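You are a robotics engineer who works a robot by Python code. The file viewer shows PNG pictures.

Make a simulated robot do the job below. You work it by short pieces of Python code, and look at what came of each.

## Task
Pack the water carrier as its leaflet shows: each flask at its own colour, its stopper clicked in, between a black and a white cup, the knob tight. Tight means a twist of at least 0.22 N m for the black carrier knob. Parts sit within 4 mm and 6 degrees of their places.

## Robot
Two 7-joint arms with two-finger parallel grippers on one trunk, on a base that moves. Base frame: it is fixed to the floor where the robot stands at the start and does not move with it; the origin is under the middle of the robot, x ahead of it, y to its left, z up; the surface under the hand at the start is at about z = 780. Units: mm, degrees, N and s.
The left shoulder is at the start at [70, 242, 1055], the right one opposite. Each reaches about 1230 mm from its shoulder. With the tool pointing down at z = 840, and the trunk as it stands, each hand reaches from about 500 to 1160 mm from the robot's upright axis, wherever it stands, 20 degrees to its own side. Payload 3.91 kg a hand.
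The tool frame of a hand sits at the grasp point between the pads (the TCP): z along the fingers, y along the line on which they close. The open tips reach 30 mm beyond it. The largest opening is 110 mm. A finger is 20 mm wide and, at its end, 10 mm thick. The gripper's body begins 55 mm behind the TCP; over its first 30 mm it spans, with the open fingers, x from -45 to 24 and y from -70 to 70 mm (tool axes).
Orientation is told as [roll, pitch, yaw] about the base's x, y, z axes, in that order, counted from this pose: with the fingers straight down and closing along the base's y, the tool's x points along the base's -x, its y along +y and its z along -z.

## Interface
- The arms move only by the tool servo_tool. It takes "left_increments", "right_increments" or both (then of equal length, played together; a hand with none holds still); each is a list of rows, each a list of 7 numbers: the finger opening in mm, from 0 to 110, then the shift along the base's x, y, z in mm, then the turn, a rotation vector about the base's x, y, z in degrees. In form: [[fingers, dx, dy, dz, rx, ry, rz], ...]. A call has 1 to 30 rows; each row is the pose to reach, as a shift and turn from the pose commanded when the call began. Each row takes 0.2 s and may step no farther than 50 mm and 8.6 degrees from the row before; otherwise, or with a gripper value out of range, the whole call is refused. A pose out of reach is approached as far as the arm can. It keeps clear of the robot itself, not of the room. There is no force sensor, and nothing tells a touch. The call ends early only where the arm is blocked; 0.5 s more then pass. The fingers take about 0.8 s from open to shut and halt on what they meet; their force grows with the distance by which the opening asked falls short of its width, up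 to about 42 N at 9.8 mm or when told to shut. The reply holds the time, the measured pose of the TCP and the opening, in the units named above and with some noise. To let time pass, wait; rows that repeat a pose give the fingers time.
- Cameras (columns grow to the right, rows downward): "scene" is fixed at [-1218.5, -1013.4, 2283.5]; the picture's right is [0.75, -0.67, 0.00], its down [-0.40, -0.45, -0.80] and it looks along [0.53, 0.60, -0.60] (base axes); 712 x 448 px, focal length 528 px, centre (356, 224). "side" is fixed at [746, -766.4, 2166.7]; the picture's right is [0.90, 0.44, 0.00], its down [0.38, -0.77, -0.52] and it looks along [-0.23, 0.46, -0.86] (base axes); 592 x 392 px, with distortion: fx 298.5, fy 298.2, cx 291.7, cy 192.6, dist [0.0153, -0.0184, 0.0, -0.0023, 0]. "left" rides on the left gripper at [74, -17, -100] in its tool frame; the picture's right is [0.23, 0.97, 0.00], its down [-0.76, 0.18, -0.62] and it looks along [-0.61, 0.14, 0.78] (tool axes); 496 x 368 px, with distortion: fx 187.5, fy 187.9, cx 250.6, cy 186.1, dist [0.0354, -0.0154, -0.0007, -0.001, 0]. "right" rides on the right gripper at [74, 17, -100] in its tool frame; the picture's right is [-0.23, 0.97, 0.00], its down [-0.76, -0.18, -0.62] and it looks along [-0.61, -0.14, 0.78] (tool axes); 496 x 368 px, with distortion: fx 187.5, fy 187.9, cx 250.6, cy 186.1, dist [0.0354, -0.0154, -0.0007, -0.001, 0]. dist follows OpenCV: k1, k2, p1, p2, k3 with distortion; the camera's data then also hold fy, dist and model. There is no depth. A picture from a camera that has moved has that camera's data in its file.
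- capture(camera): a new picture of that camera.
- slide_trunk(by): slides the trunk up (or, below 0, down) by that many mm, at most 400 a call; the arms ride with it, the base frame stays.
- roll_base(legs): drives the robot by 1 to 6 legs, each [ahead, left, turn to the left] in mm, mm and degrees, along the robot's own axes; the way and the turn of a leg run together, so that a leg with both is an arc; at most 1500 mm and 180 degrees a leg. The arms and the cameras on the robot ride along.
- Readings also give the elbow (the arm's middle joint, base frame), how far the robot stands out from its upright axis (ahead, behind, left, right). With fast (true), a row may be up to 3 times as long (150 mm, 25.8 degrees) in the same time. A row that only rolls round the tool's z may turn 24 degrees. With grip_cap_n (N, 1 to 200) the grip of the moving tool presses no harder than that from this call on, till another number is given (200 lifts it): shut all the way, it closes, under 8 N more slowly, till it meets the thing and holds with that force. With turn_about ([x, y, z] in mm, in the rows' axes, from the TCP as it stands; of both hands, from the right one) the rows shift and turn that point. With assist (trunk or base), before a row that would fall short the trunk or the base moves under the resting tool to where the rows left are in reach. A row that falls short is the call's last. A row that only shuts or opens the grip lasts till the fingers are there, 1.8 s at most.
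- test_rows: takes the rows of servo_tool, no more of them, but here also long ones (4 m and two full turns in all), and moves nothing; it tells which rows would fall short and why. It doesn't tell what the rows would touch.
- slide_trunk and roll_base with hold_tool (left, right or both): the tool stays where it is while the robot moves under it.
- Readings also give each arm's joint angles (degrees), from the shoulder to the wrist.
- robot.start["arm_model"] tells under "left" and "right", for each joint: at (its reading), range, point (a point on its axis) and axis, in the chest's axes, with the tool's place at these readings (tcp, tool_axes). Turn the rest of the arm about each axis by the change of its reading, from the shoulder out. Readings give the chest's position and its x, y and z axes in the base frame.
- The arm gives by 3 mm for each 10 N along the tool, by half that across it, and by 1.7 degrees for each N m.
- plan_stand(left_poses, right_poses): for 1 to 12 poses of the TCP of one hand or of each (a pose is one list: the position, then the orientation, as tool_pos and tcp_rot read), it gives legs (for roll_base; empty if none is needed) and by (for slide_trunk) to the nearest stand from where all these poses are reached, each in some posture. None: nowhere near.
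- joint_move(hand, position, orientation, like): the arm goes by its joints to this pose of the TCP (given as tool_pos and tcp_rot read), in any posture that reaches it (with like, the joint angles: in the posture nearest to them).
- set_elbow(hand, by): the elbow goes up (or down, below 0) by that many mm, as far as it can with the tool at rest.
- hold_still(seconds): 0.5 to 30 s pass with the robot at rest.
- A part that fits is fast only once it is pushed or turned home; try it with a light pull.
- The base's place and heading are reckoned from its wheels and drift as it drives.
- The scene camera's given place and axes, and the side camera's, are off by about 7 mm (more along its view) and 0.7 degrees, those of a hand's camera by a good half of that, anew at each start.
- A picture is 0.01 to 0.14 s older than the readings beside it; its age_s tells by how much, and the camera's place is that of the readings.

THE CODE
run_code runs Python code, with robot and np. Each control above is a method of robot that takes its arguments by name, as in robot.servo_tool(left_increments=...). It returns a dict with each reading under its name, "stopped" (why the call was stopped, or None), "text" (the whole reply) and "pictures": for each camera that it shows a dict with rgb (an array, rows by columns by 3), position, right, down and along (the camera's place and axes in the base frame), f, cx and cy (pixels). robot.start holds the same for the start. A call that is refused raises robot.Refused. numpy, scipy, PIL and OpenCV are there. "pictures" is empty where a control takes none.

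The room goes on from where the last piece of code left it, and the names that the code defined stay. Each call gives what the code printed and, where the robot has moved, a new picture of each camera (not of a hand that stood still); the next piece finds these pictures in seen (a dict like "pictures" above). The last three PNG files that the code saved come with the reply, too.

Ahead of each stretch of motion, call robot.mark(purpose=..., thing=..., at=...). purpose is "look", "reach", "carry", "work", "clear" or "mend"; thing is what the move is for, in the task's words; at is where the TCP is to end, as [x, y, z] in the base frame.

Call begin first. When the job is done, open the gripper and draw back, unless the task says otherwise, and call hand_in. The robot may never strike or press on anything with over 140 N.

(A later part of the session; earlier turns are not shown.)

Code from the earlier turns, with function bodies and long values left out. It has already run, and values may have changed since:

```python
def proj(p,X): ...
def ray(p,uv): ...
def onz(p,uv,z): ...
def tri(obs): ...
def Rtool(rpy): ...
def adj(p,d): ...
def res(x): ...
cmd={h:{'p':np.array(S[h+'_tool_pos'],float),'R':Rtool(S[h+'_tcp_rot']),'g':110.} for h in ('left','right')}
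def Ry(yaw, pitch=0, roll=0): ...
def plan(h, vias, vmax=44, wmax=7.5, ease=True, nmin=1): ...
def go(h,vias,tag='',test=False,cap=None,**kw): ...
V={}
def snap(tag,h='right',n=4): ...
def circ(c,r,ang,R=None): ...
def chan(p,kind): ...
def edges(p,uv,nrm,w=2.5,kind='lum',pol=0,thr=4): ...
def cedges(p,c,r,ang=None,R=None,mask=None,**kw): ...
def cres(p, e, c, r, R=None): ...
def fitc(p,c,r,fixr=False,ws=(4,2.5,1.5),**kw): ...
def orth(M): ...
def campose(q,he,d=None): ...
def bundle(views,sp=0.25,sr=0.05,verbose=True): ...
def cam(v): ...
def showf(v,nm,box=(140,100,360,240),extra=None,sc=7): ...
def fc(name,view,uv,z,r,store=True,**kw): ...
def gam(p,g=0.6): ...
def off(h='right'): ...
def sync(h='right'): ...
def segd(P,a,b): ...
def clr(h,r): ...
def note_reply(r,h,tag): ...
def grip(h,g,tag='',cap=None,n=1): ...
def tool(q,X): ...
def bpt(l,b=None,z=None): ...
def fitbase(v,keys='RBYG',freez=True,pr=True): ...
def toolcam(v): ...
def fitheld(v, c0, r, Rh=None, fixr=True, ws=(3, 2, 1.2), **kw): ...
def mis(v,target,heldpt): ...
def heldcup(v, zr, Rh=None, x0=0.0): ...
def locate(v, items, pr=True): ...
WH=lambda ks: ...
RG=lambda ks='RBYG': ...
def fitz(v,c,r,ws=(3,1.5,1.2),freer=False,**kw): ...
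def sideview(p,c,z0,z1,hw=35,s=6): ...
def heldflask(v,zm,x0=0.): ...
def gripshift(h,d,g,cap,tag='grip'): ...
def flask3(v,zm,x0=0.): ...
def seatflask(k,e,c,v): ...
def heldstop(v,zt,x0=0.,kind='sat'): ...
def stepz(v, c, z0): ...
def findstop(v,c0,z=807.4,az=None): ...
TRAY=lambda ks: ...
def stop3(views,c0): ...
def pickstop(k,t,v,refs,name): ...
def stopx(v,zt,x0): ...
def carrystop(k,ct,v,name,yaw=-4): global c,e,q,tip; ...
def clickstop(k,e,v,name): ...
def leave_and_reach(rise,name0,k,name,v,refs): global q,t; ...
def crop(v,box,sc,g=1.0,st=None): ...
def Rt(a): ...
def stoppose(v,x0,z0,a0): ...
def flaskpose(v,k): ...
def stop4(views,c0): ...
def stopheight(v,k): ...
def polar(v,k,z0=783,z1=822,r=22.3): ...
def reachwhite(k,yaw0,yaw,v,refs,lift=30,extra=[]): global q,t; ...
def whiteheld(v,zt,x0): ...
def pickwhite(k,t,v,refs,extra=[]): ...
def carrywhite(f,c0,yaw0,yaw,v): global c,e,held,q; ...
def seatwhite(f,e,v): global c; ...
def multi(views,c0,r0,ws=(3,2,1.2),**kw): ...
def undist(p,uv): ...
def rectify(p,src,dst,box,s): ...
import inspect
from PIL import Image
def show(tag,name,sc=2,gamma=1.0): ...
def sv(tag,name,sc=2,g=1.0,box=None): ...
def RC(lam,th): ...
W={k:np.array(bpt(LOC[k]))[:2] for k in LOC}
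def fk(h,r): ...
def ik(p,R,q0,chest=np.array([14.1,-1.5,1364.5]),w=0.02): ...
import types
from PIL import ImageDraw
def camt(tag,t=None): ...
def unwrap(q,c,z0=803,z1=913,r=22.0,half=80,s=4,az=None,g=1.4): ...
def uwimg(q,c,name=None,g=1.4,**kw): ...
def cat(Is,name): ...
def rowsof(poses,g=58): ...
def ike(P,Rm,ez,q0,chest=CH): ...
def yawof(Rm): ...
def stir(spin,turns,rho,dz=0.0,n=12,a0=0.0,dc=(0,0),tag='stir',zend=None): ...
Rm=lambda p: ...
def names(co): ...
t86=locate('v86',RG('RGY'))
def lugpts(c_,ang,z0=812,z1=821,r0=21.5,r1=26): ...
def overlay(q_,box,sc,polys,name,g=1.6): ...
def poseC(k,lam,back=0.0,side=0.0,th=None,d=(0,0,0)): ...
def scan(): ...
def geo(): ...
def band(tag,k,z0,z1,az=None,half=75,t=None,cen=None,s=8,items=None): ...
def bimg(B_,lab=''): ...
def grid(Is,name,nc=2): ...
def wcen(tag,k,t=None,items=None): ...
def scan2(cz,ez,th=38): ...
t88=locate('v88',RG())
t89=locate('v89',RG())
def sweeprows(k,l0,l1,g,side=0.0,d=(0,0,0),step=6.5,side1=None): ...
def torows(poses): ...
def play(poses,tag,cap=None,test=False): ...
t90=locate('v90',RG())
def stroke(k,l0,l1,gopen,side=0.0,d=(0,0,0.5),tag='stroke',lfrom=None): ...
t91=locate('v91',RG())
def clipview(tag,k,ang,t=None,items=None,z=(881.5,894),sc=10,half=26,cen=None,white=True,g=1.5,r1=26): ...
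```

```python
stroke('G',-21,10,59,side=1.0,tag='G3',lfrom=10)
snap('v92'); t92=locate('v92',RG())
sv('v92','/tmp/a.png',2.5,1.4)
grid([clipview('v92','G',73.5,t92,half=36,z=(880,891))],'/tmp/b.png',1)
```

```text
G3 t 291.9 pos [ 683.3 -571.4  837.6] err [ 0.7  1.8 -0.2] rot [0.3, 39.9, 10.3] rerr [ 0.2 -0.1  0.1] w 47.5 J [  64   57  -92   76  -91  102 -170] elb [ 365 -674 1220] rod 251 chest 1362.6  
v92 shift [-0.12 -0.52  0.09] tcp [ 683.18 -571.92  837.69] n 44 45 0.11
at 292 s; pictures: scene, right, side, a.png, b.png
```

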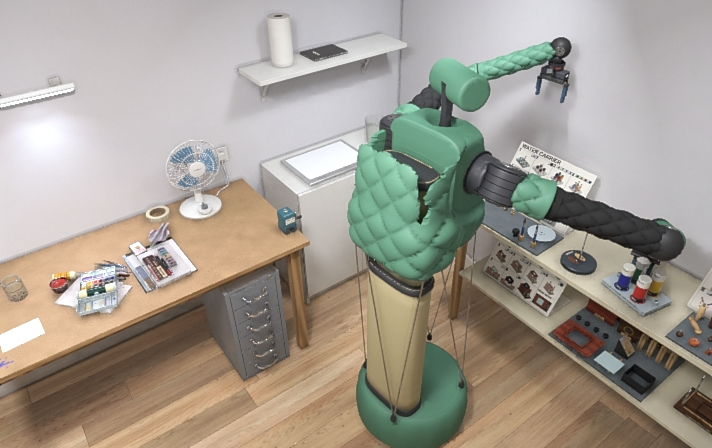

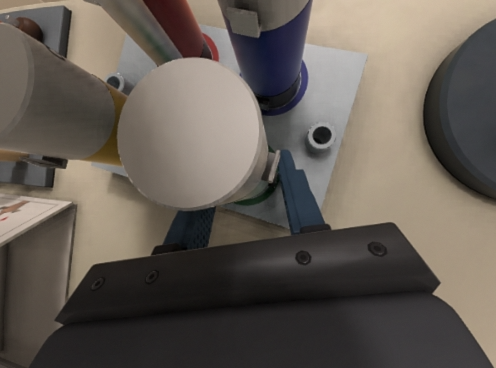

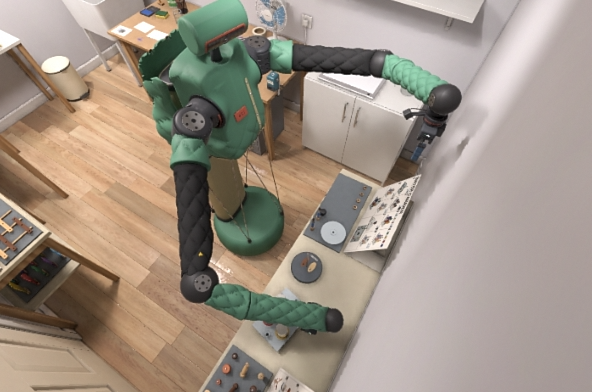

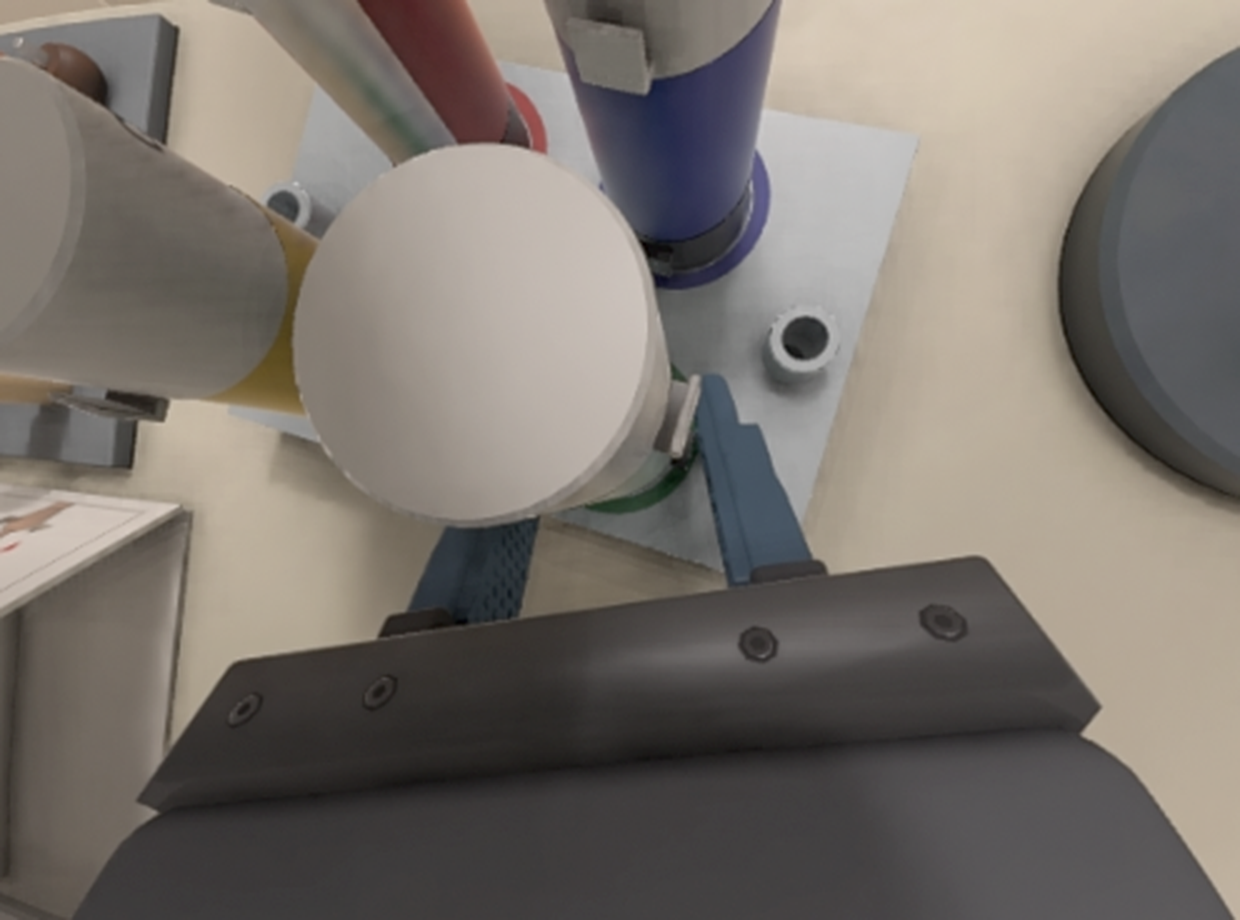

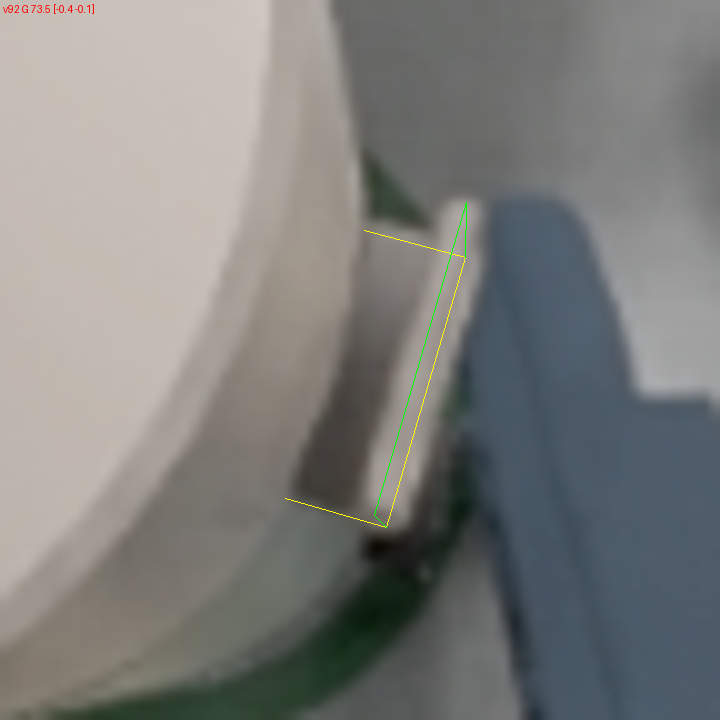

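```python
a_=clipview('v92','G',73.5,t92,half=20,sc=16,z=(811,821.5),white=False,g=2.0)
robot.mark(purpose='mend',thing='yellow stack: turn the cups so their handles point outward',at=[float(x) for x in poseC('Y',-15.5)[0]])
PY,QY=poseC('Y',-15.5)
grip('right',60,'open',cap=12)
pc=cmd['right']['p'].copy()
pth=[(pc+[0,0,105],None,None),(pc+[-3,-10,130],RC(5,40),None),(PY+[4,10,130],RC(-12,40),58),(PY+[0,0,116],QY,58)]
go('right',pth,'hoverY')
snap('v93'); t93=locate('v93',RG())
print('cmd',cmd['right']['p'].round(1))
sv('v93','/tmp/a.png',2.5,1.4)
grid([a_,clipview('v93','G',73.5,t93,half=20,sc=16,z=(811,821.5),white=False,g=2.0)],'/tmp/b.png',2)
```

```text
open t 292.4 pos [ 682.3 -571.7  836.4] err [-0.3  1.5 -1.4] rot [0.3, 40.2, 10.5] rerr [0.2 0.2 0.3] w 59.7 J [  64   57  -92   76  -91  102 -170] elb [ 364 -674 1221] rod 250 chest 1362.5  
hoverY t 295.1 pos [ 660.8 -654.8  954.2] err [0.5 2.1 0.9] rot [0.1, 40.0, -15.6] rerr [ 0.1 -0.  -0.2] w 60.3 J [  68   67  -87   76  -78  107 -155] elb [ 296 -728 1273] rod 381 chest 1363.3  
v93 shift [ 0.18 -0.34 -0.77] tcp [ 660.98 -655.14  953.43] n 111 117 0.17
cmd [ 660.3 -656.9  953.3]
at 295 s; pictures: scene, right, side, a.png, b.png
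```

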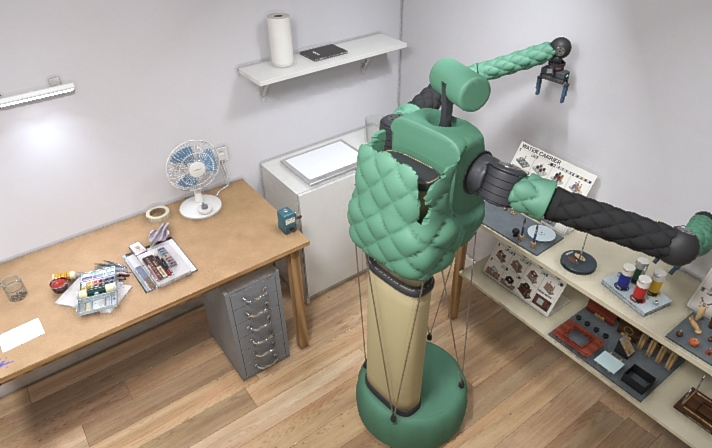

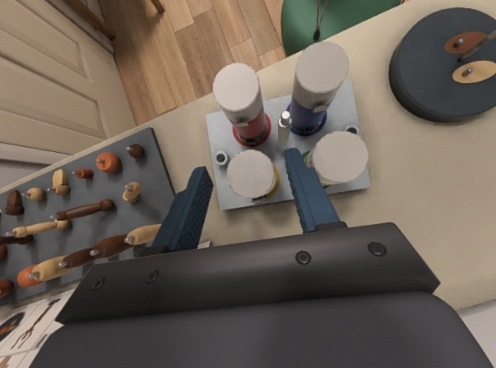

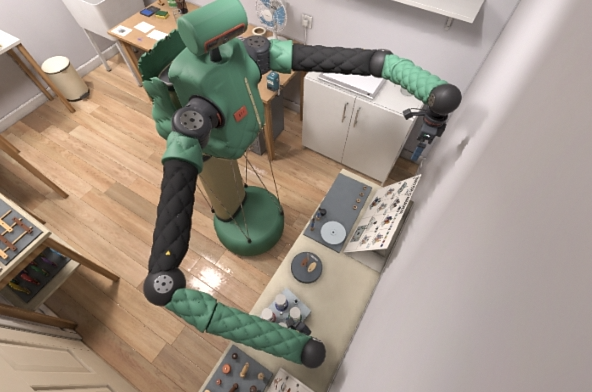

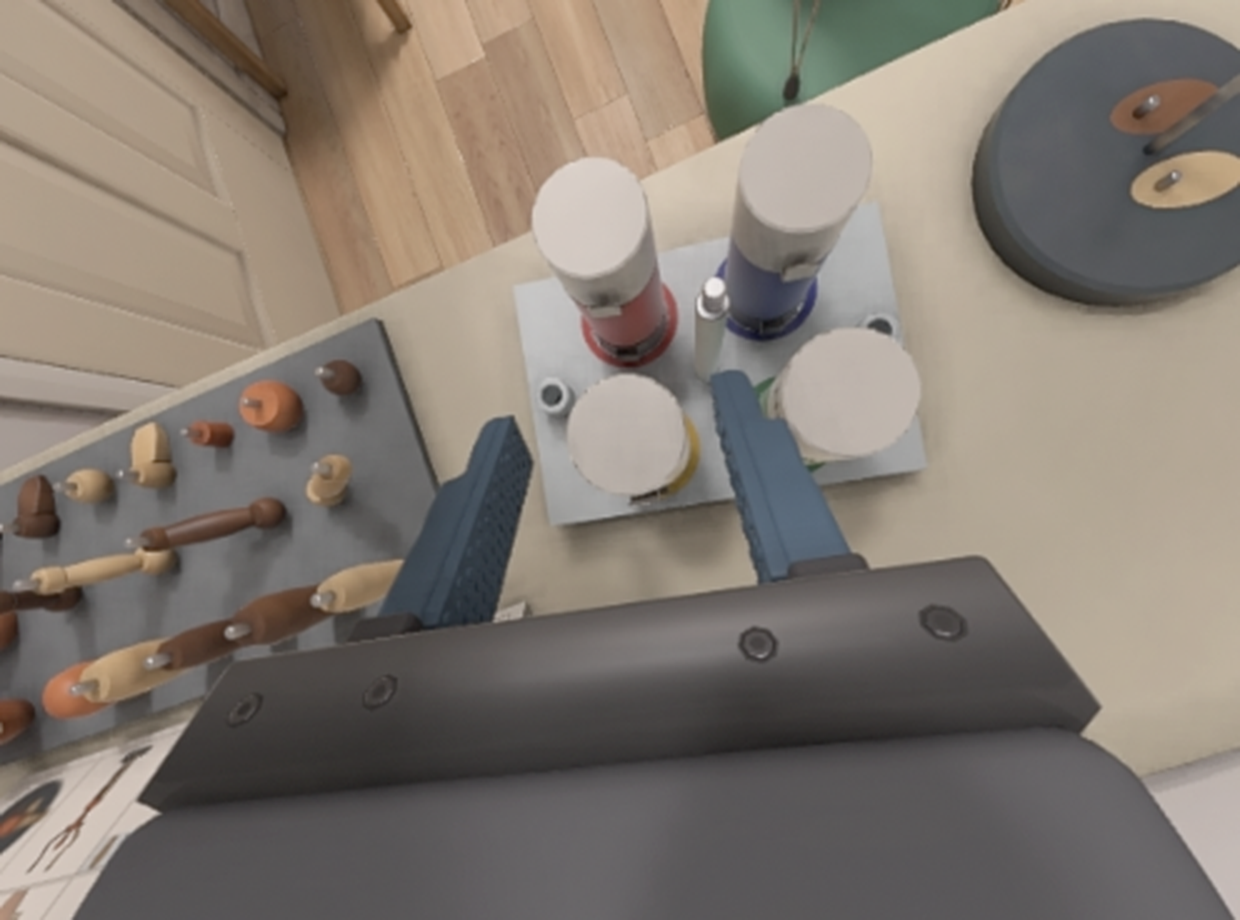

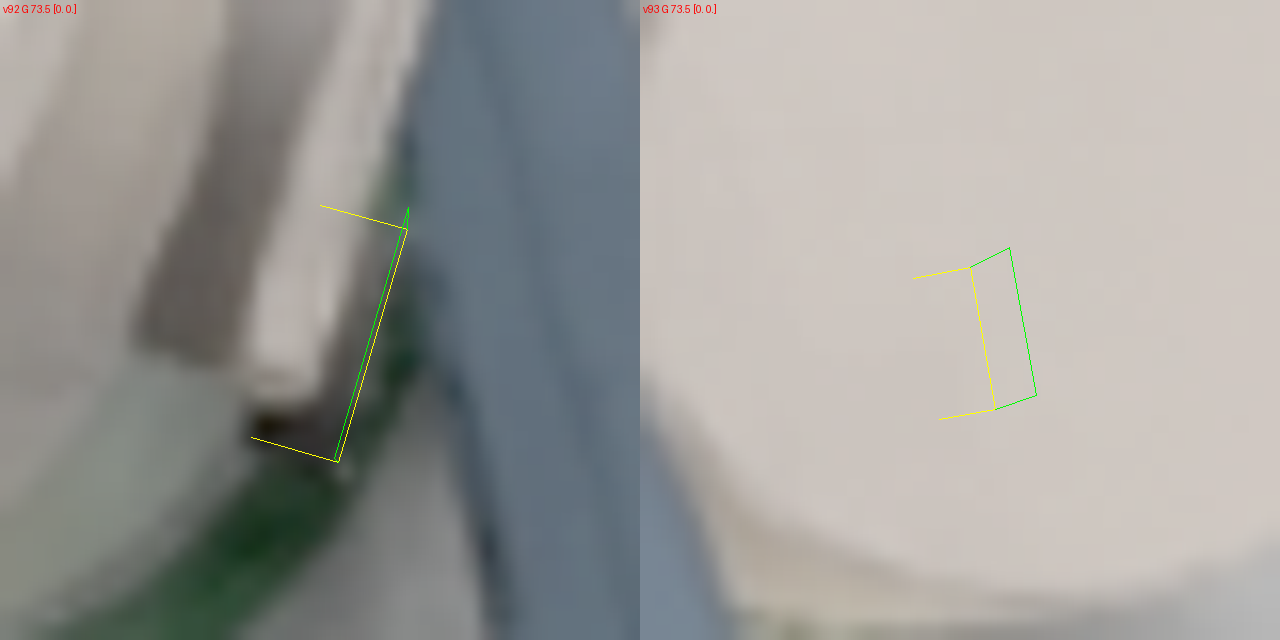

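```python
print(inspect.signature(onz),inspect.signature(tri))
q93=camt('v93',t93); q90=camt('v90',t90); q82=camt('v82',locate('v82',RG('RB'),pr=False)); q79=camt('v79',locate('v79',RG('RB'),pr=False)); q83=camt('v83',locate('v83',RG('RB'),pr=False))
print('front-bottom',onz(q93,[527/2.5,602/2.5],780), onz(q82,[550/2.5,520/2.5],780), onz(q83,[538/2.5,581/2.5],780))
print('v90 corner',onz(q90,[190/2.5,512/2.5],780))
print('tray corners',onz(q93,[378/2.5,320/2.5],785),onz(q82,[295/2.5,277/2.5],785),onz(q90,[137/2.5,470/2.5],780))
for nm,(a,b) in dict(peg=(((325,600),(0,0))),).items(): pass
print('leg top',tri([q93,q79],[[320/2.5,600/2.5],[402/2.5,487/2.5]]) if True else '')
sv('v79','/tmp/a.png',2.5,1.4); sv('v90','/tmp/b.png',2.5,1.4,box=(0,100,250,368))
```

```text
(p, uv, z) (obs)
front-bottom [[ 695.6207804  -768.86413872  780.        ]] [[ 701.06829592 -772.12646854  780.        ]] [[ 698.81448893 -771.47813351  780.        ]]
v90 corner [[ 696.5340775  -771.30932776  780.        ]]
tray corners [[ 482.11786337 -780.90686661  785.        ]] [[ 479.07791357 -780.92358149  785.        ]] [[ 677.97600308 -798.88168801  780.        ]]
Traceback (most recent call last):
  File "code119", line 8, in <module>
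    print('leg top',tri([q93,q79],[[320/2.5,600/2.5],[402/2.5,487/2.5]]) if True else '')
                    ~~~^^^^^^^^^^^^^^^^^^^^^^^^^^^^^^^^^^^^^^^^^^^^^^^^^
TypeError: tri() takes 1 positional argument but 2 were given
at 295 s; pictures: none, as the robot has not moved
```

```python
sv('v82','/tmp/a.png',5,1.4,box=(120,170,300,290)); sv('v90','/tmp/b.png',5,1.4,box=(0,150,180,368))
pS=robot.capture(camera='side')['pictures']['side']; pC=robot.capture(camera='scene')['pictures']['scene']
ims=[Image.fromarray(np.clip(255*(V[k_]['rgb']/255.)**(1/1.4),0,255).astype(np.uint8)) for k_ in ['v27','v29','v86','v79','v93','v91']]
grid(ims,'/tmp/c.png',3)
```

```text
at 295 s; pictures: a.png, b.png, c.png
```

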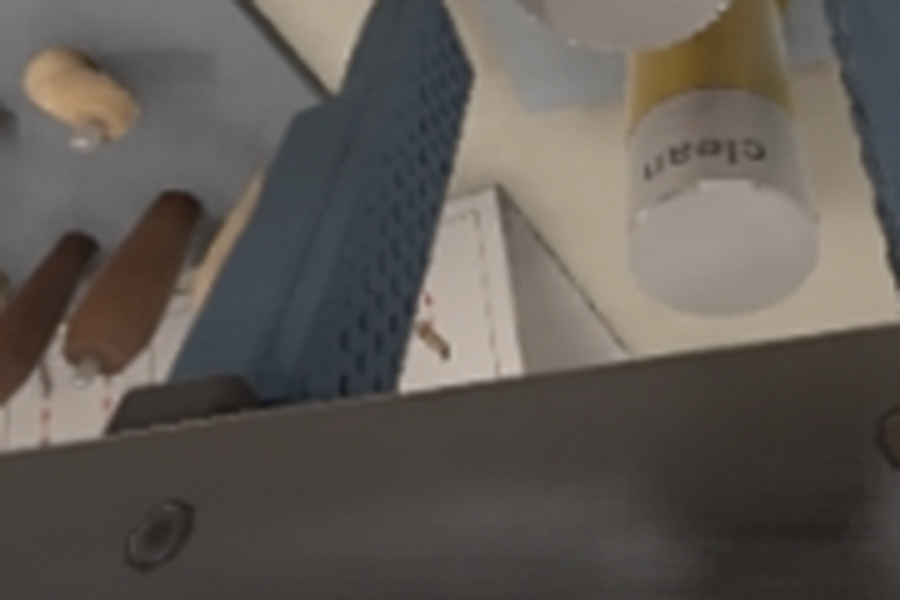

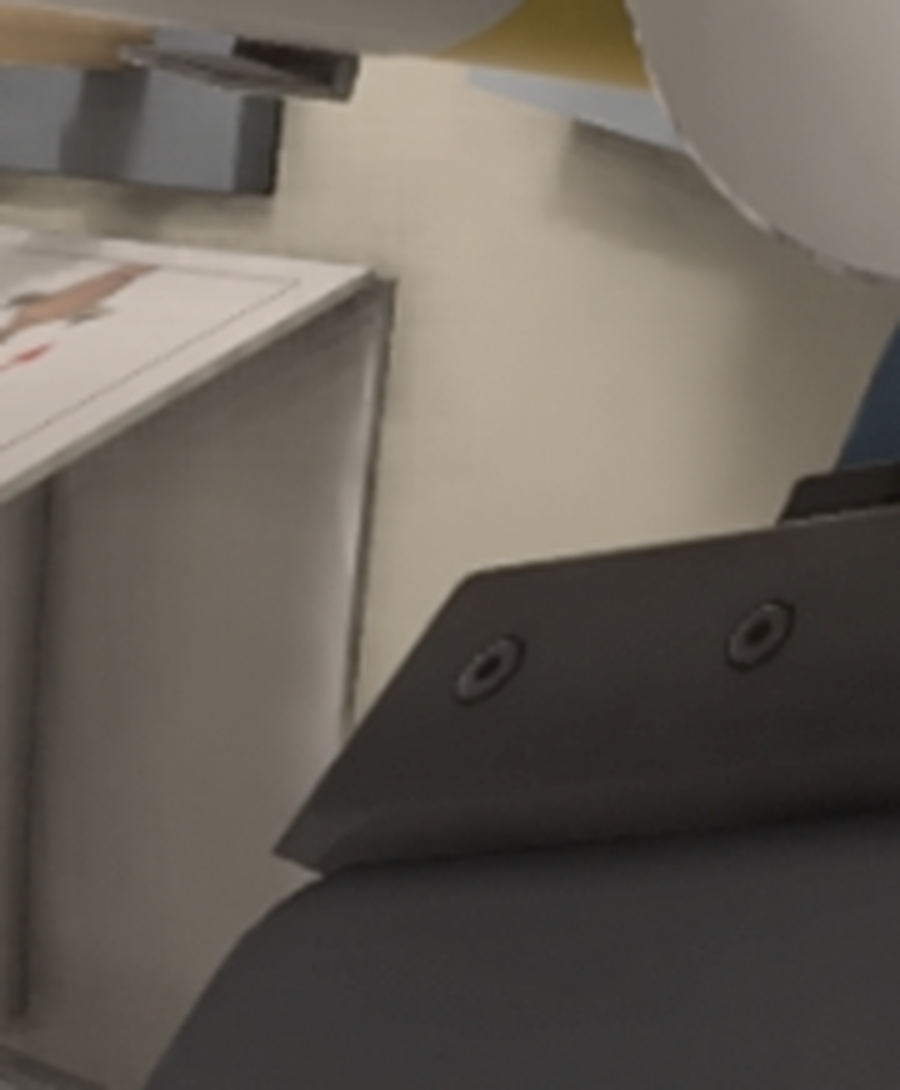

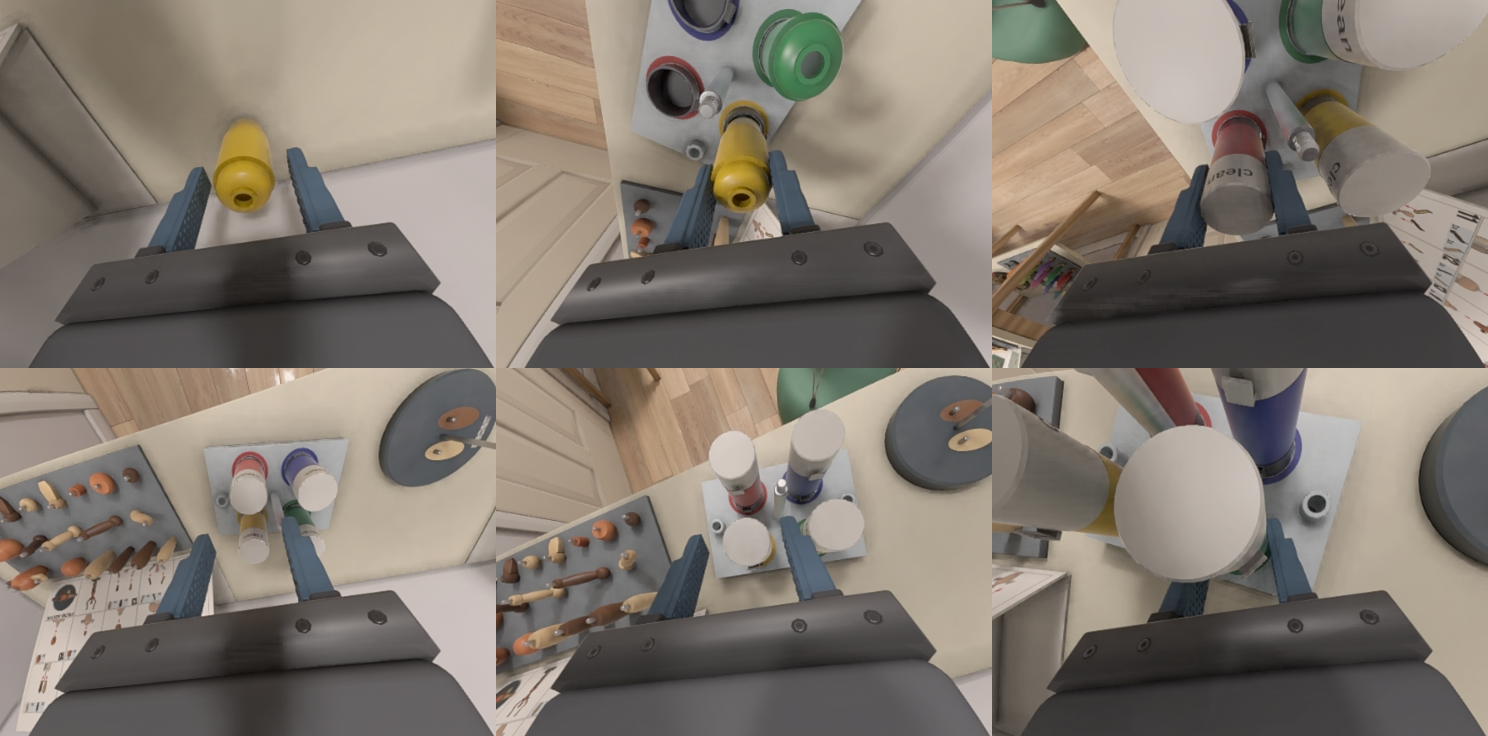

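```python
def ray(q_,uv):
    a=np.asarray(onz(q_,uv,700.)).ravel()-q_['position']; return a/np.linalg.norm(a)
obs=[(q82,(120+497/5,170+187/5),(120+526/5,170+373/5)),(q90,(370/5,150+272/5),(0,150+497/5)),(q79,(211,200),(214,246)),(camt('v86',t86),(445,192),(495,203))]
N=np.array([np.cross(ray(q_,a),ray(q_,b)) for q_,a,b in obs]); N/=np.linalg.norm(N,axis=1,keepdims=True)
for idx in ([0,1],[0,1,2],[0,1,2,3]):
    dv=np.linalg.svd(N[idx])[2][-1]; dv*=np.sign(dv[2]); print(idx,dv.round(3),np.degrees(np.arccos(dv[2])).round(1),(N@dv).round(3))
E0=np.array([697,-771,781.]); ED=np.linalg.svd(N[:3])[2][-1]; ED*=np.sign(ED[2])
im=pS
I=overlay(dict(pS),(230,280,370,392),8,[([E0,E0+ED*300],(255,0,0))],'/tmp/a.png',g=1.0)
def clear_leaf(P_,Q_):
    # distance of the leaflet (half plane) from body corners / wrist centre, in the tool frame
    ey=np.array([-0.09,-1,0]); ey=ey-ED*(ey@ED); ey/=np.linalg.norm(ey)
    S=np.array([E0+ED*s+ey*w_ for s in np.arange(0,320,4) for w_ in (0,10,25,50,80)])
    T=(S-P_)@Q_
    box=np.linalg.norm(np.maximum(0,np.maximum(np.array([-45,-70,-95])-T,T-np.array([24,70,-55]))),axis=1).min()
    wr=np.linalg.norm(T-[0,0,-190],axis=1).min()
    ax=np.linalg.norm(np.c_[T[:,:2],np.maximum(0,np.maximum(-190-T[:,2],T[:,2]+85))],axis=1).min()
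    return round(box),round(ax),round(wr)
for th_ in (40,35):
    print(th_,[(l,clear_leaf(*poseC('Y',l,th=th_))) for l in (-12,-20,-30,-40,-50,-60,-70,-80,-90,-100,-110)])
```

```text
Traceback (most recent call last):
  File "code2", line 30, in onz
    v=ray(p,uv); t=(z-p['position'][2])/v[:,2]
  File "code121", line 3, in ray
    a=np.asarray(onz(q_,uv,700.)).ravel()-q_['position']; return a/np.linalg.norm(a)
                 ~~~^^^^^^^^^^^^
  File "code2", line 30, in onz
    v=ray(p,uv); t=(z-p['position'][2])/v[:,2]
  File "code121", line 3, in ray
    a=np.asarray(onz(q_,uv,700.)).ravel()-q_['position']; return a/np.linalg.norm(a)
                 ~~~^^^^^^^^^^^^
RecursionError: maximum recursion depth exceeded
at 295 s; pictures: none, as the robot has not moved
```

```python
import cv2
def ray(p,uv):
    uv=np.atleast_2d(np.array(uv,float))
    K=np.array([[p['f'],0,p['cx']],[0,p.get('fy',p['f']),p['cy']],[0,0,1.]])
    D=np.array(p['dist'],float) if p.get('dist') is not None else np.zeros(5)
    xy=cv2.undistortPointsIter(uv.reshape(-1,1,2),K,D,None,None,(3,50,1e-10)).reshape(-1,2)
    v=np.c_[xy,np.ones(len(xy))]@Rm(p)
    return v/np.linalg.norm(v,axis=1,keepdims=True)
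print(onz(q93,[527/2.5,602/2.5],780))
KEEP={k_:f_ for k_,f_ in globals().items() if isinstance(f_,types.FunctionType)}
print(sorted(KEEP))
obs=[(q82,(120+497/5,170+187/5),(120+526/5,170+373/5)),(q90,(370/5,150+272/5),(0,150+497/5)),(q79,(211,200),(214,246)),(camt('v86',t86),(445,192),(495,203))]
NN=np.array([np.cross(ray(q_,a)[0],ray(q_,b)[0]) for q_,a,b in obs]); NN/=np.linalg.norm(NN,axis=1,keepdims=True)
for idx in ([0,1],[0,1,2],[0,1,2,3]):
    dv=np.linalg.svd(NN[idx])[2][-1]; dv*=np.sign(dv[2]); print(idx,dv.round(3),np.degrees(np.arccos(dv[2])).round(1),(NN@dv).round(3))
LE0=np.array([697,-771,781.]); LED=np.linalg.svd(NN[:3])[2][-1]; LED*=np.sign(LED[2])
overlay(dict(pS),(230,280,370,392),8,[([LE0,LE0+LED*300],(255,0,0))],'/tmp/a.png',g=1.0)
def clear_leaf(P_,Q_):
    ey=np.array([-0.09,-1,0]); ey=ey-LED*(ey@LED); ey/=np.linalg.norm(ey)
    S=np.array([LE0+LED*s+ey*w_ for s in np.arange(0,320,4) for w_ in (0,10,25,50,80)])
    T=(S-P_)@Q_
    box=np.linalg.norm(np.maximum(0,np.maximum(np.array([-45,-70,-95])-T,T-np.array([24,70,-55]))),axis=1).min()
    wr=np.linalg.norm(T-[0,0,-190],axis=1).min()
    ax=np.linalg.norm(np.c_[T[:,:2],np.maximum(0,np.maximum(-190-T[:,2],T[:,2]+85))],axis=1).min()
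    return round(box),round(ax),round(wr)
for th_ in (40,35):
    print(th_,[(l,clear_leaf(*poseC('Y',l,th=th_))) for l in (-12,-20,-30,-40,-50,-60,-70,-80,-90,-100,-110)])
```

```text
[[ 695.6207804  -768.86413872  780.        ]]
['K', 'RC', 'RG', 'Rm', 'Rt', 'Rtool', 'Ry', 'TRAY', 'WH', 'adj', 'avg', 'band', 'bimg', 'bpt', 'bundle', 'cam', 'campose', 'camt', 'carrystop', 'carrywhite', 'cat', 'cedges', 'chan', 'circ', 'clickstop', 'clipview', 'clr', 'cres', 'crop', 'edges', 'f_', 'fc', 'findstop', 'fitbase', 'fitc', 'fitheld', 'fitz', 'fk', 'fkq', 'flask3', 'flaskpose', 'gam', 'gaussian_filter1d', 'geo', 'go', 'grid', 'grip', 'gripshift', 'heldcup', 'heldflask', 'heldstop', 'ik', 'ike', 'least_squares', 'leave_and_reach', 'locate', 'lugpts', 'map_coordinates', 'mis', 'multi', 'names', 'note_reply', 'off', 'og', 'onz', 'orth', 'ortho', 'overlay', 'pickstop', 'pickwhite', 'plan', 'play', 'polar', 'poseC', 'proj', 'ray', 'reachwhite', 'rectify', 'res', 'rowsof', 'scan', 'scan2', 'seatflask', 'seatwhite', 'segd', 'show', 'showf', 'sideview', 'snap', 'stepz', 'stir', 'stop3', 'stop4', 'stopheight', 'stoppose', 'stopx', 'stroke', 'sv', 'sweeprows', 'sync', 'tool', 'toolcam', 'torows', 'tri', 'undist', 'unwrap', 'uwimg', 'wcen', 'whiteheld', 'yawof', 'zg', 'zoom']
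[0, 1] [ 0.519 -0.055  0.853] 31.5 [-0.     0.     0.018  0.097]
[0, 1, 2] [ 0.512 -0.039  0.858] 30.9 [-0.009  0.001  0.008  0.094]
[0, 1, 2, 3] [ 0.549 -0.046  0.834] 33.4 [-0.026 -0.036 -0.006  0.065]
40 [(-12, (34, 103, 103)), (-20, (32, 87, 87)), (-30, (41, 73, 73)), (-40, (48, 68, 68)), (-50, (50, 75, 75)), (-60, (48, 89, 90)), (-70, (40, 100, 108)), (-80, (32, 110, 127)), (-90, (37, 119, 148)), (-100, (42, 129, 169)), (-110, (53, 140, 190))]
35 [(-12, (41, 114, 114)), (-20, (42, 101, 101)), (-30, (51, 90, 90)), (-40, (58, 87, 87)), (-50, (60, 92, 92)), (-60, (57, 102, 104)), (-70, (49, 111, 119)), (-80, (41, 118, 137)), (-90, (43, 126, 155)), (-100, (47, 134, 174)), (-110, (57, 144, 192))]
at 295 s; pictures: a.png
```

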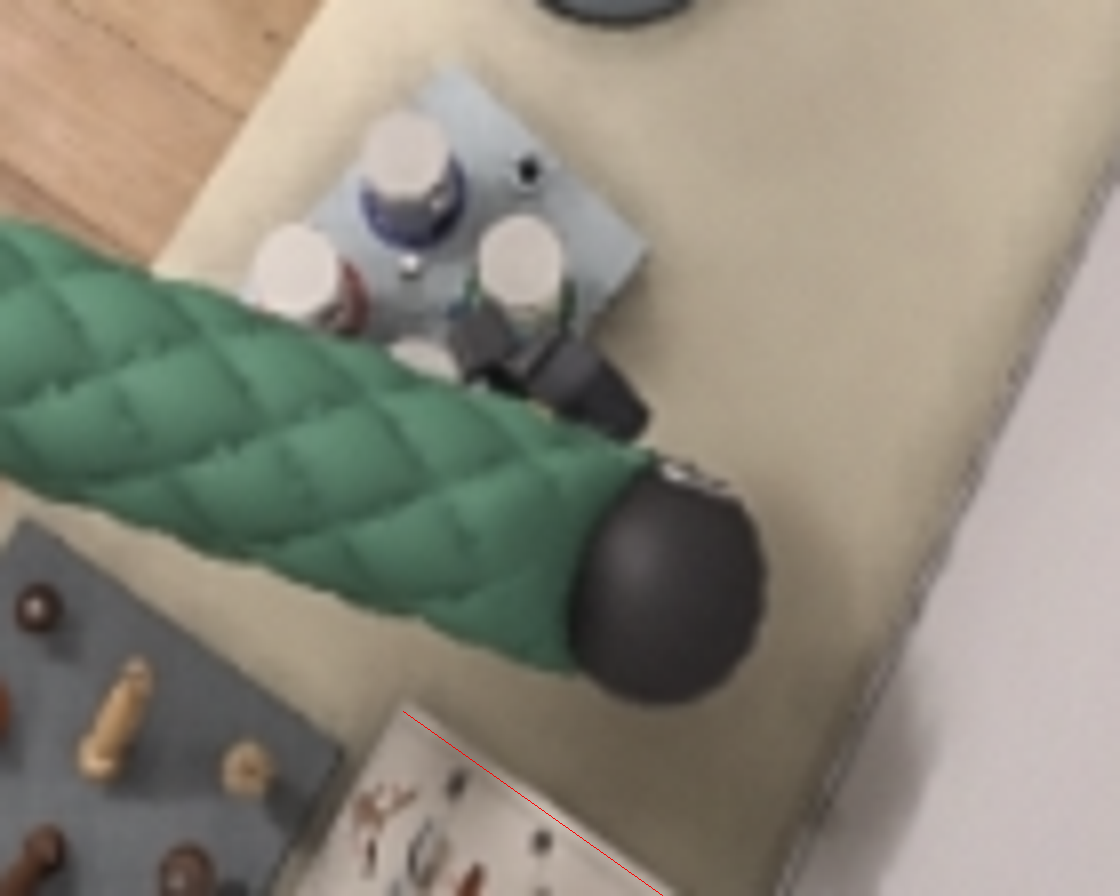

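```python
print('leg top',tri([(q93,(320/2.5,600/2.5)),(q79,(402/2.5,490/2.5))]))
print('leg foot',onz(q79,[432/2.5,425/2.5],785))
TH=37.0; X0=0.0; HB=813.5; geo()
print([(l,clear_leaf(*poseC('Y',l))) for l in (-15,-20,-30,-40,-50,-60,-80,-106)])
PY,QY=poseC('Y',-15.5)
print(len(sweeprows('Y',-15.5,-106,0)))
play([(PY,QY,58)]+sweeprows('Y',-15.5,-106,0),'t',test=True)
```

```text
leg top (array([ 644.74364392, -824.54754994,  867.24884081]), [array([-0.1,  0. ]), array([ 0., -0.])])
leg foot [[ 641.72784606 -829.25992731  785.        ]]
front u 32.0 h 895.8
low u 87.1 h 854.3
tiplo u 8.0 h 807.5
tiphi u -8.0 h 819.5
cam u 14.3 h 960.5
[(-15, (36, 103, 103)), (-20, (36, 94, 94)), (-30, (46, 82, 82)), (-40, (52, 78, 78)), (-50, (54, 84, 84)), (-60, (51, 95, 97)), (-80, (36, 113, 133)), (-106, (50, 138, 184))]
15
16 every row is in reach
at 295 s; pictures: scene, side
```

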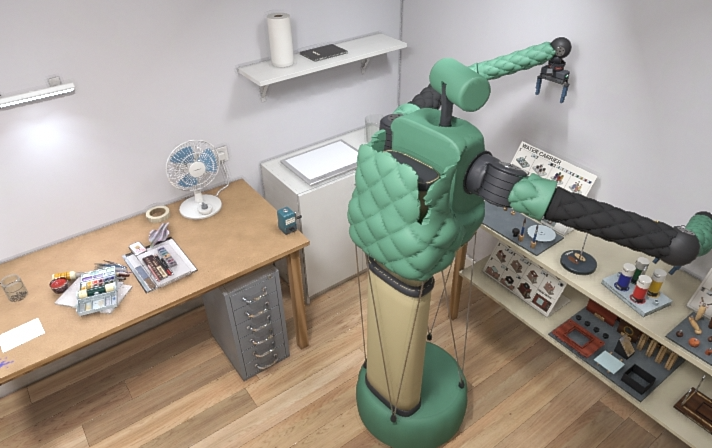

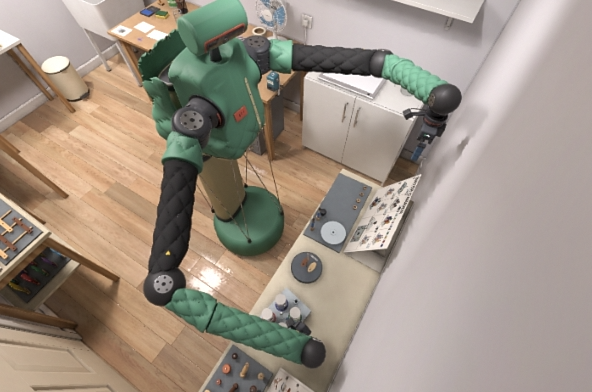

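```python
go('right',[(PY+[0,-1,60],QY,56),(PY+[0,-0.5,0.3],QY,56)],'downY')
snap('v94'); t94=locate('v94',RG())
print('want',PY.round(1))
sv('v94','/tmp/a.png',2.5,1.3)
```

```text
downY t 297.2 pos [ 662.  -655.5  839.5] err [1.4 1.9 1.7] rot [0.4, 37.1, -15.5] rerr [ 0.3  0.  -0.2] w 57.4 J [  62   63  -89   69  -80   97 -159] elb [ 319 -704 1236] rod 352 chest 1364.9  
v94 shift [-0.6  -1.    0.45] tcp [ 661.4  -656.5   839.95] n 85 85 0.22
want [ 660.6 -656.9  837.5]
at 297 s; pictures: scene, right, side, a.png
```

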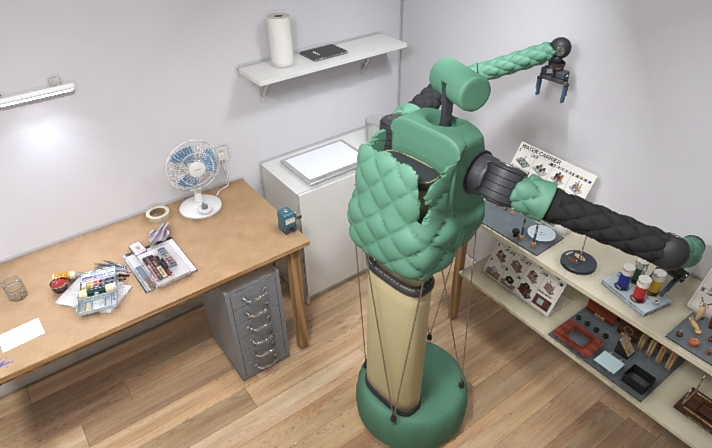

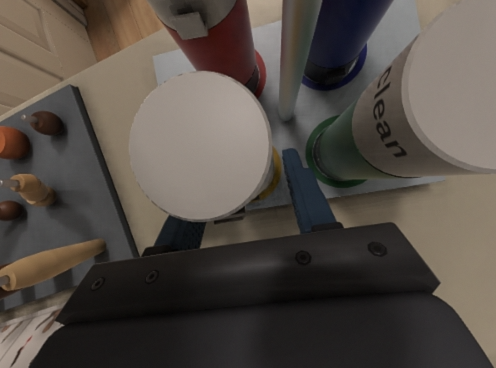

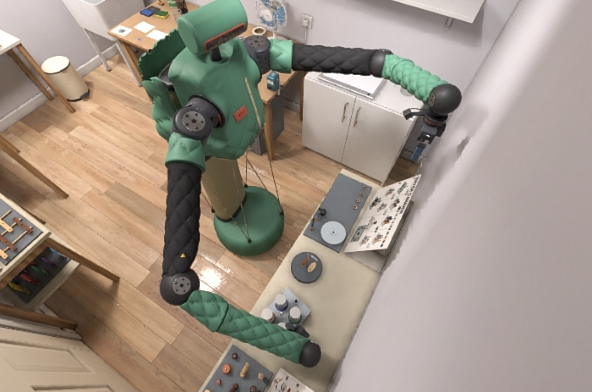

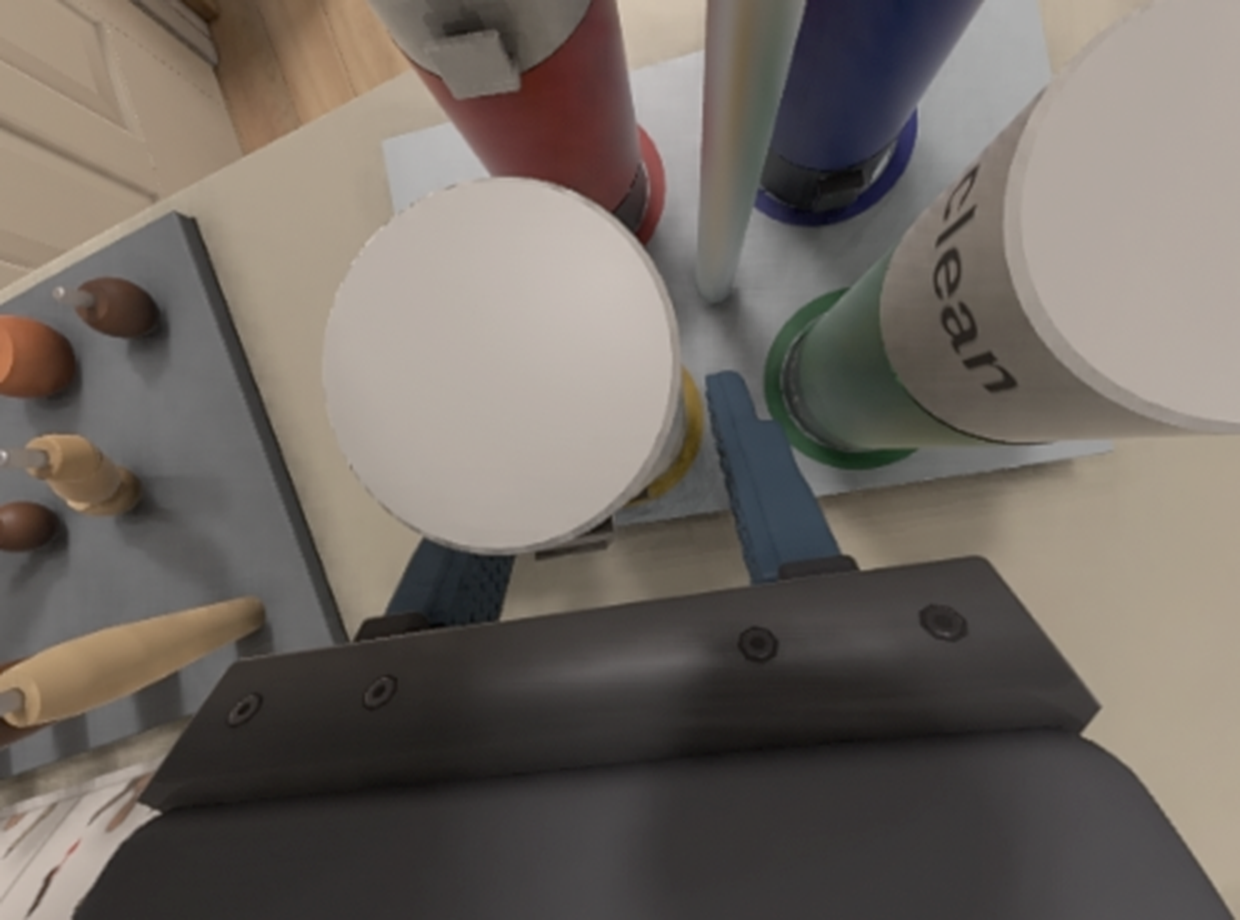

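```python
dY=(0,-0.5,-1.0)
P_,Q_=poseC('Y',-15.5,d=dY)
play([(P_,Q_,56),(P_,Q_,0)]+sweeprows('Y',-15.5,-106.5,0,d=dY),'sweepY',cap=12)
snap('v95'); t95=locate('v95',RG())
sv('v95','/tmp/a.png',2.5,1.4)
grid([clipview('v94','Y',-15.5,t94,half=30,z=(880,891)),clipview('v95','Y',-106.5,t95,half=30,z=(880,891))],'/tmp/b.png',2)
```

```text
sweepY t 302.4 pos [ 638.3 -669.3  837.3] err [0.2 0.6 0.8] rot [0.1, 37.2, -106.5] rerr [ 0.2 -0.1 -0.1] w 43.1 J [ 48  79 -82  82 -48  51 -98] elb [ 180 -766 1275] rod 421 chest 1363.3  
v95 shift [-0.87 -0.06 -0.93] tcp [ 637.43 -669.36  836.37] n 44 46 0.22
at 302 s; pictures: scene, right, side, a.png, b.png
```

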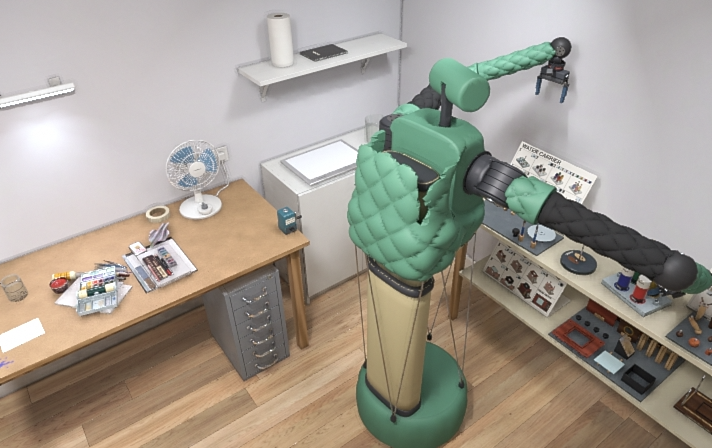

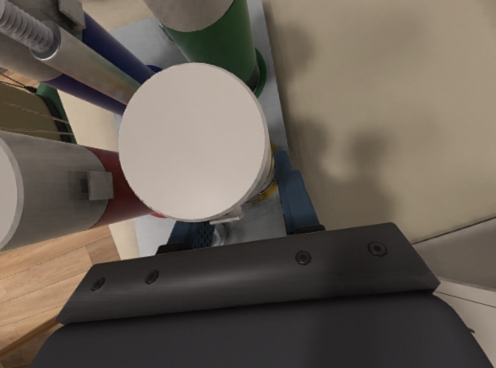

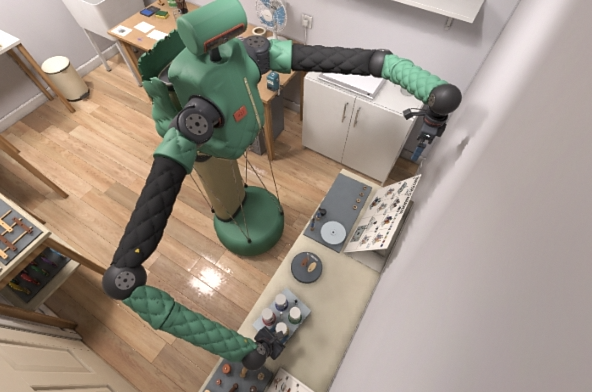

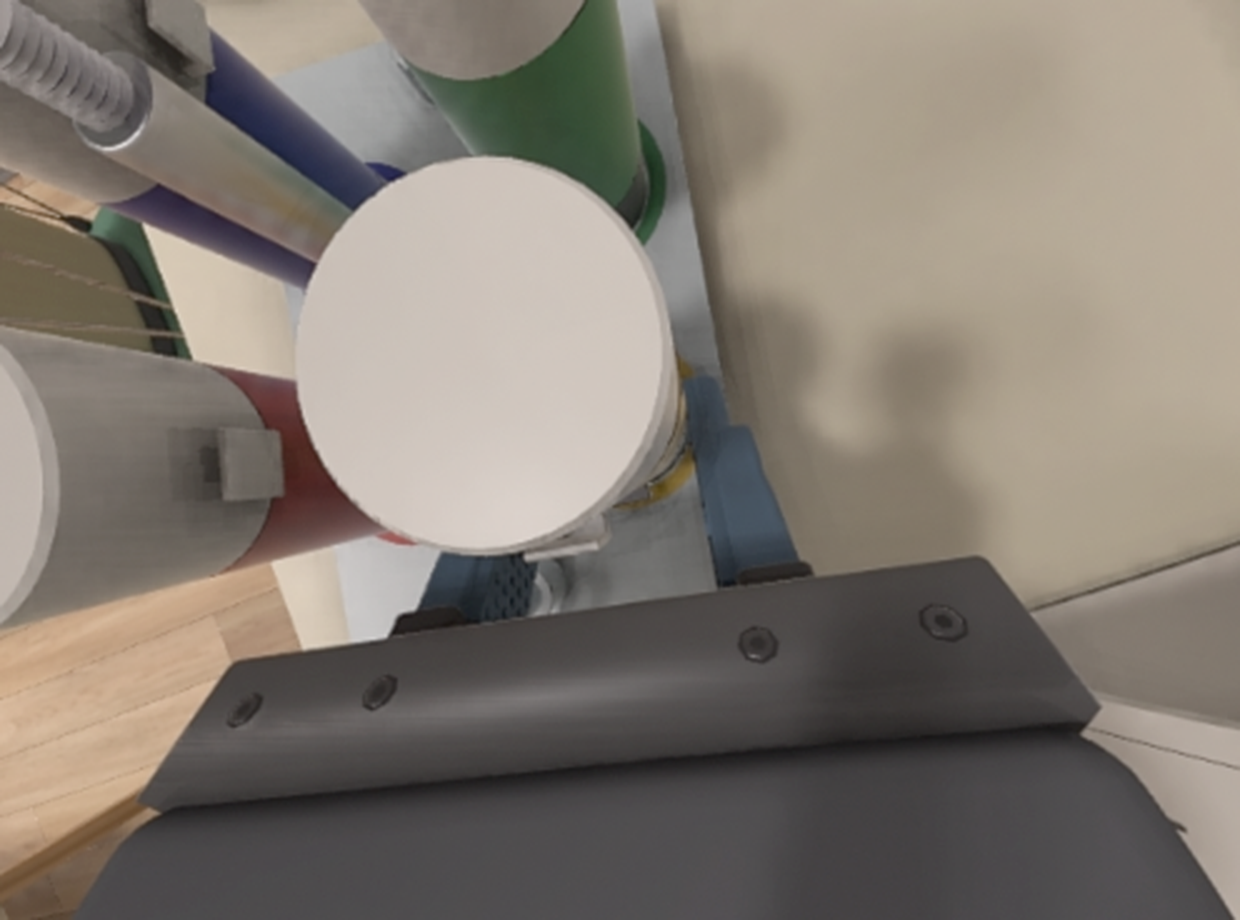

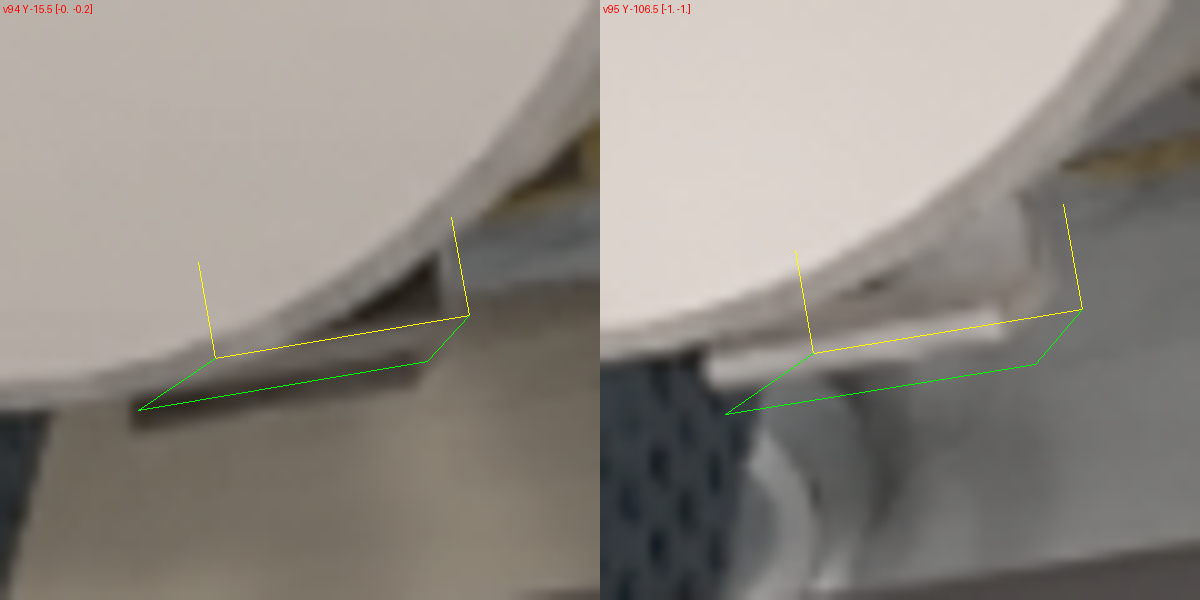

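```python
PR,QR=poseC('R',-114,side=2.0)
robot.mark(purpose='mend',thing='red stack: turn the cups so their handles point outward',at=[float(x) for x in PR])
grip('right',55,'open',cap=12)
pc=cmd['right']['p'].copy()
pth=[(pc+[0,0,105],None,None),(pc+[-10,3,132],RC(-108,TH),56),(PR+[10,-3,132],RC(-113,TH),60),(PR+[0,0,117],QR,61)]
go('right',pth,'hoverR')
r=robot.slide_trunk(by=-140,hold_tool='right'); note_reply(r,'right','trunk'); print(r['left_tool_pos'])
snap('v96'); t96=locate('v96',RG())
print('cmd',cmd['right']['p'].round(1))
sv('v96','/tmp/a.png',2.5,1.4)
```

```text
open t 303.2 pos [ 636.9 -668.9  836. ] err [-1.2  1.  -0.5] rot [0.0, 37.2, -106.5] rerr [ 0.2 -0.1  0. ] w 55.2 J [ 48  79 -82  82 -48  51 -98] elb [ 180 -766 1275] rod 421 chest 1363.2  
hoverR t 305.2 pos [ 564.3 -645.1  954.9] err [1.4 2.2 0.4] rot [0.2, 36.7, -113.8] rerr [-0.3 -0.   0.1] w 61.4 J [ 49  94 -79 102 -51  46 -83] elb [  79 -784 1365] rod 426 chest 1364.3  
trunk t 307.9 pos [ 564.5 -644.6  955.2] err [1.6 2.7 0.7] rot [0.2, 36.7, -113.8] rerr [-0.3 -0.   0.1] w 61.4 J [ 59  99 -75 108 -54  56 -74] elb [  32 -782 1262] rod 426 chest 1227.5  
[847.3, 57.4, 1228.5]
v96 shift [-0.85 -0.7   0.43] tcp [ 563.65 -645.3   955.63] n 114 120 0.17
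cmd [ 562.9 -647.3  954.5]
at 308 s; pictures: scene, right, left, side, a.png
```

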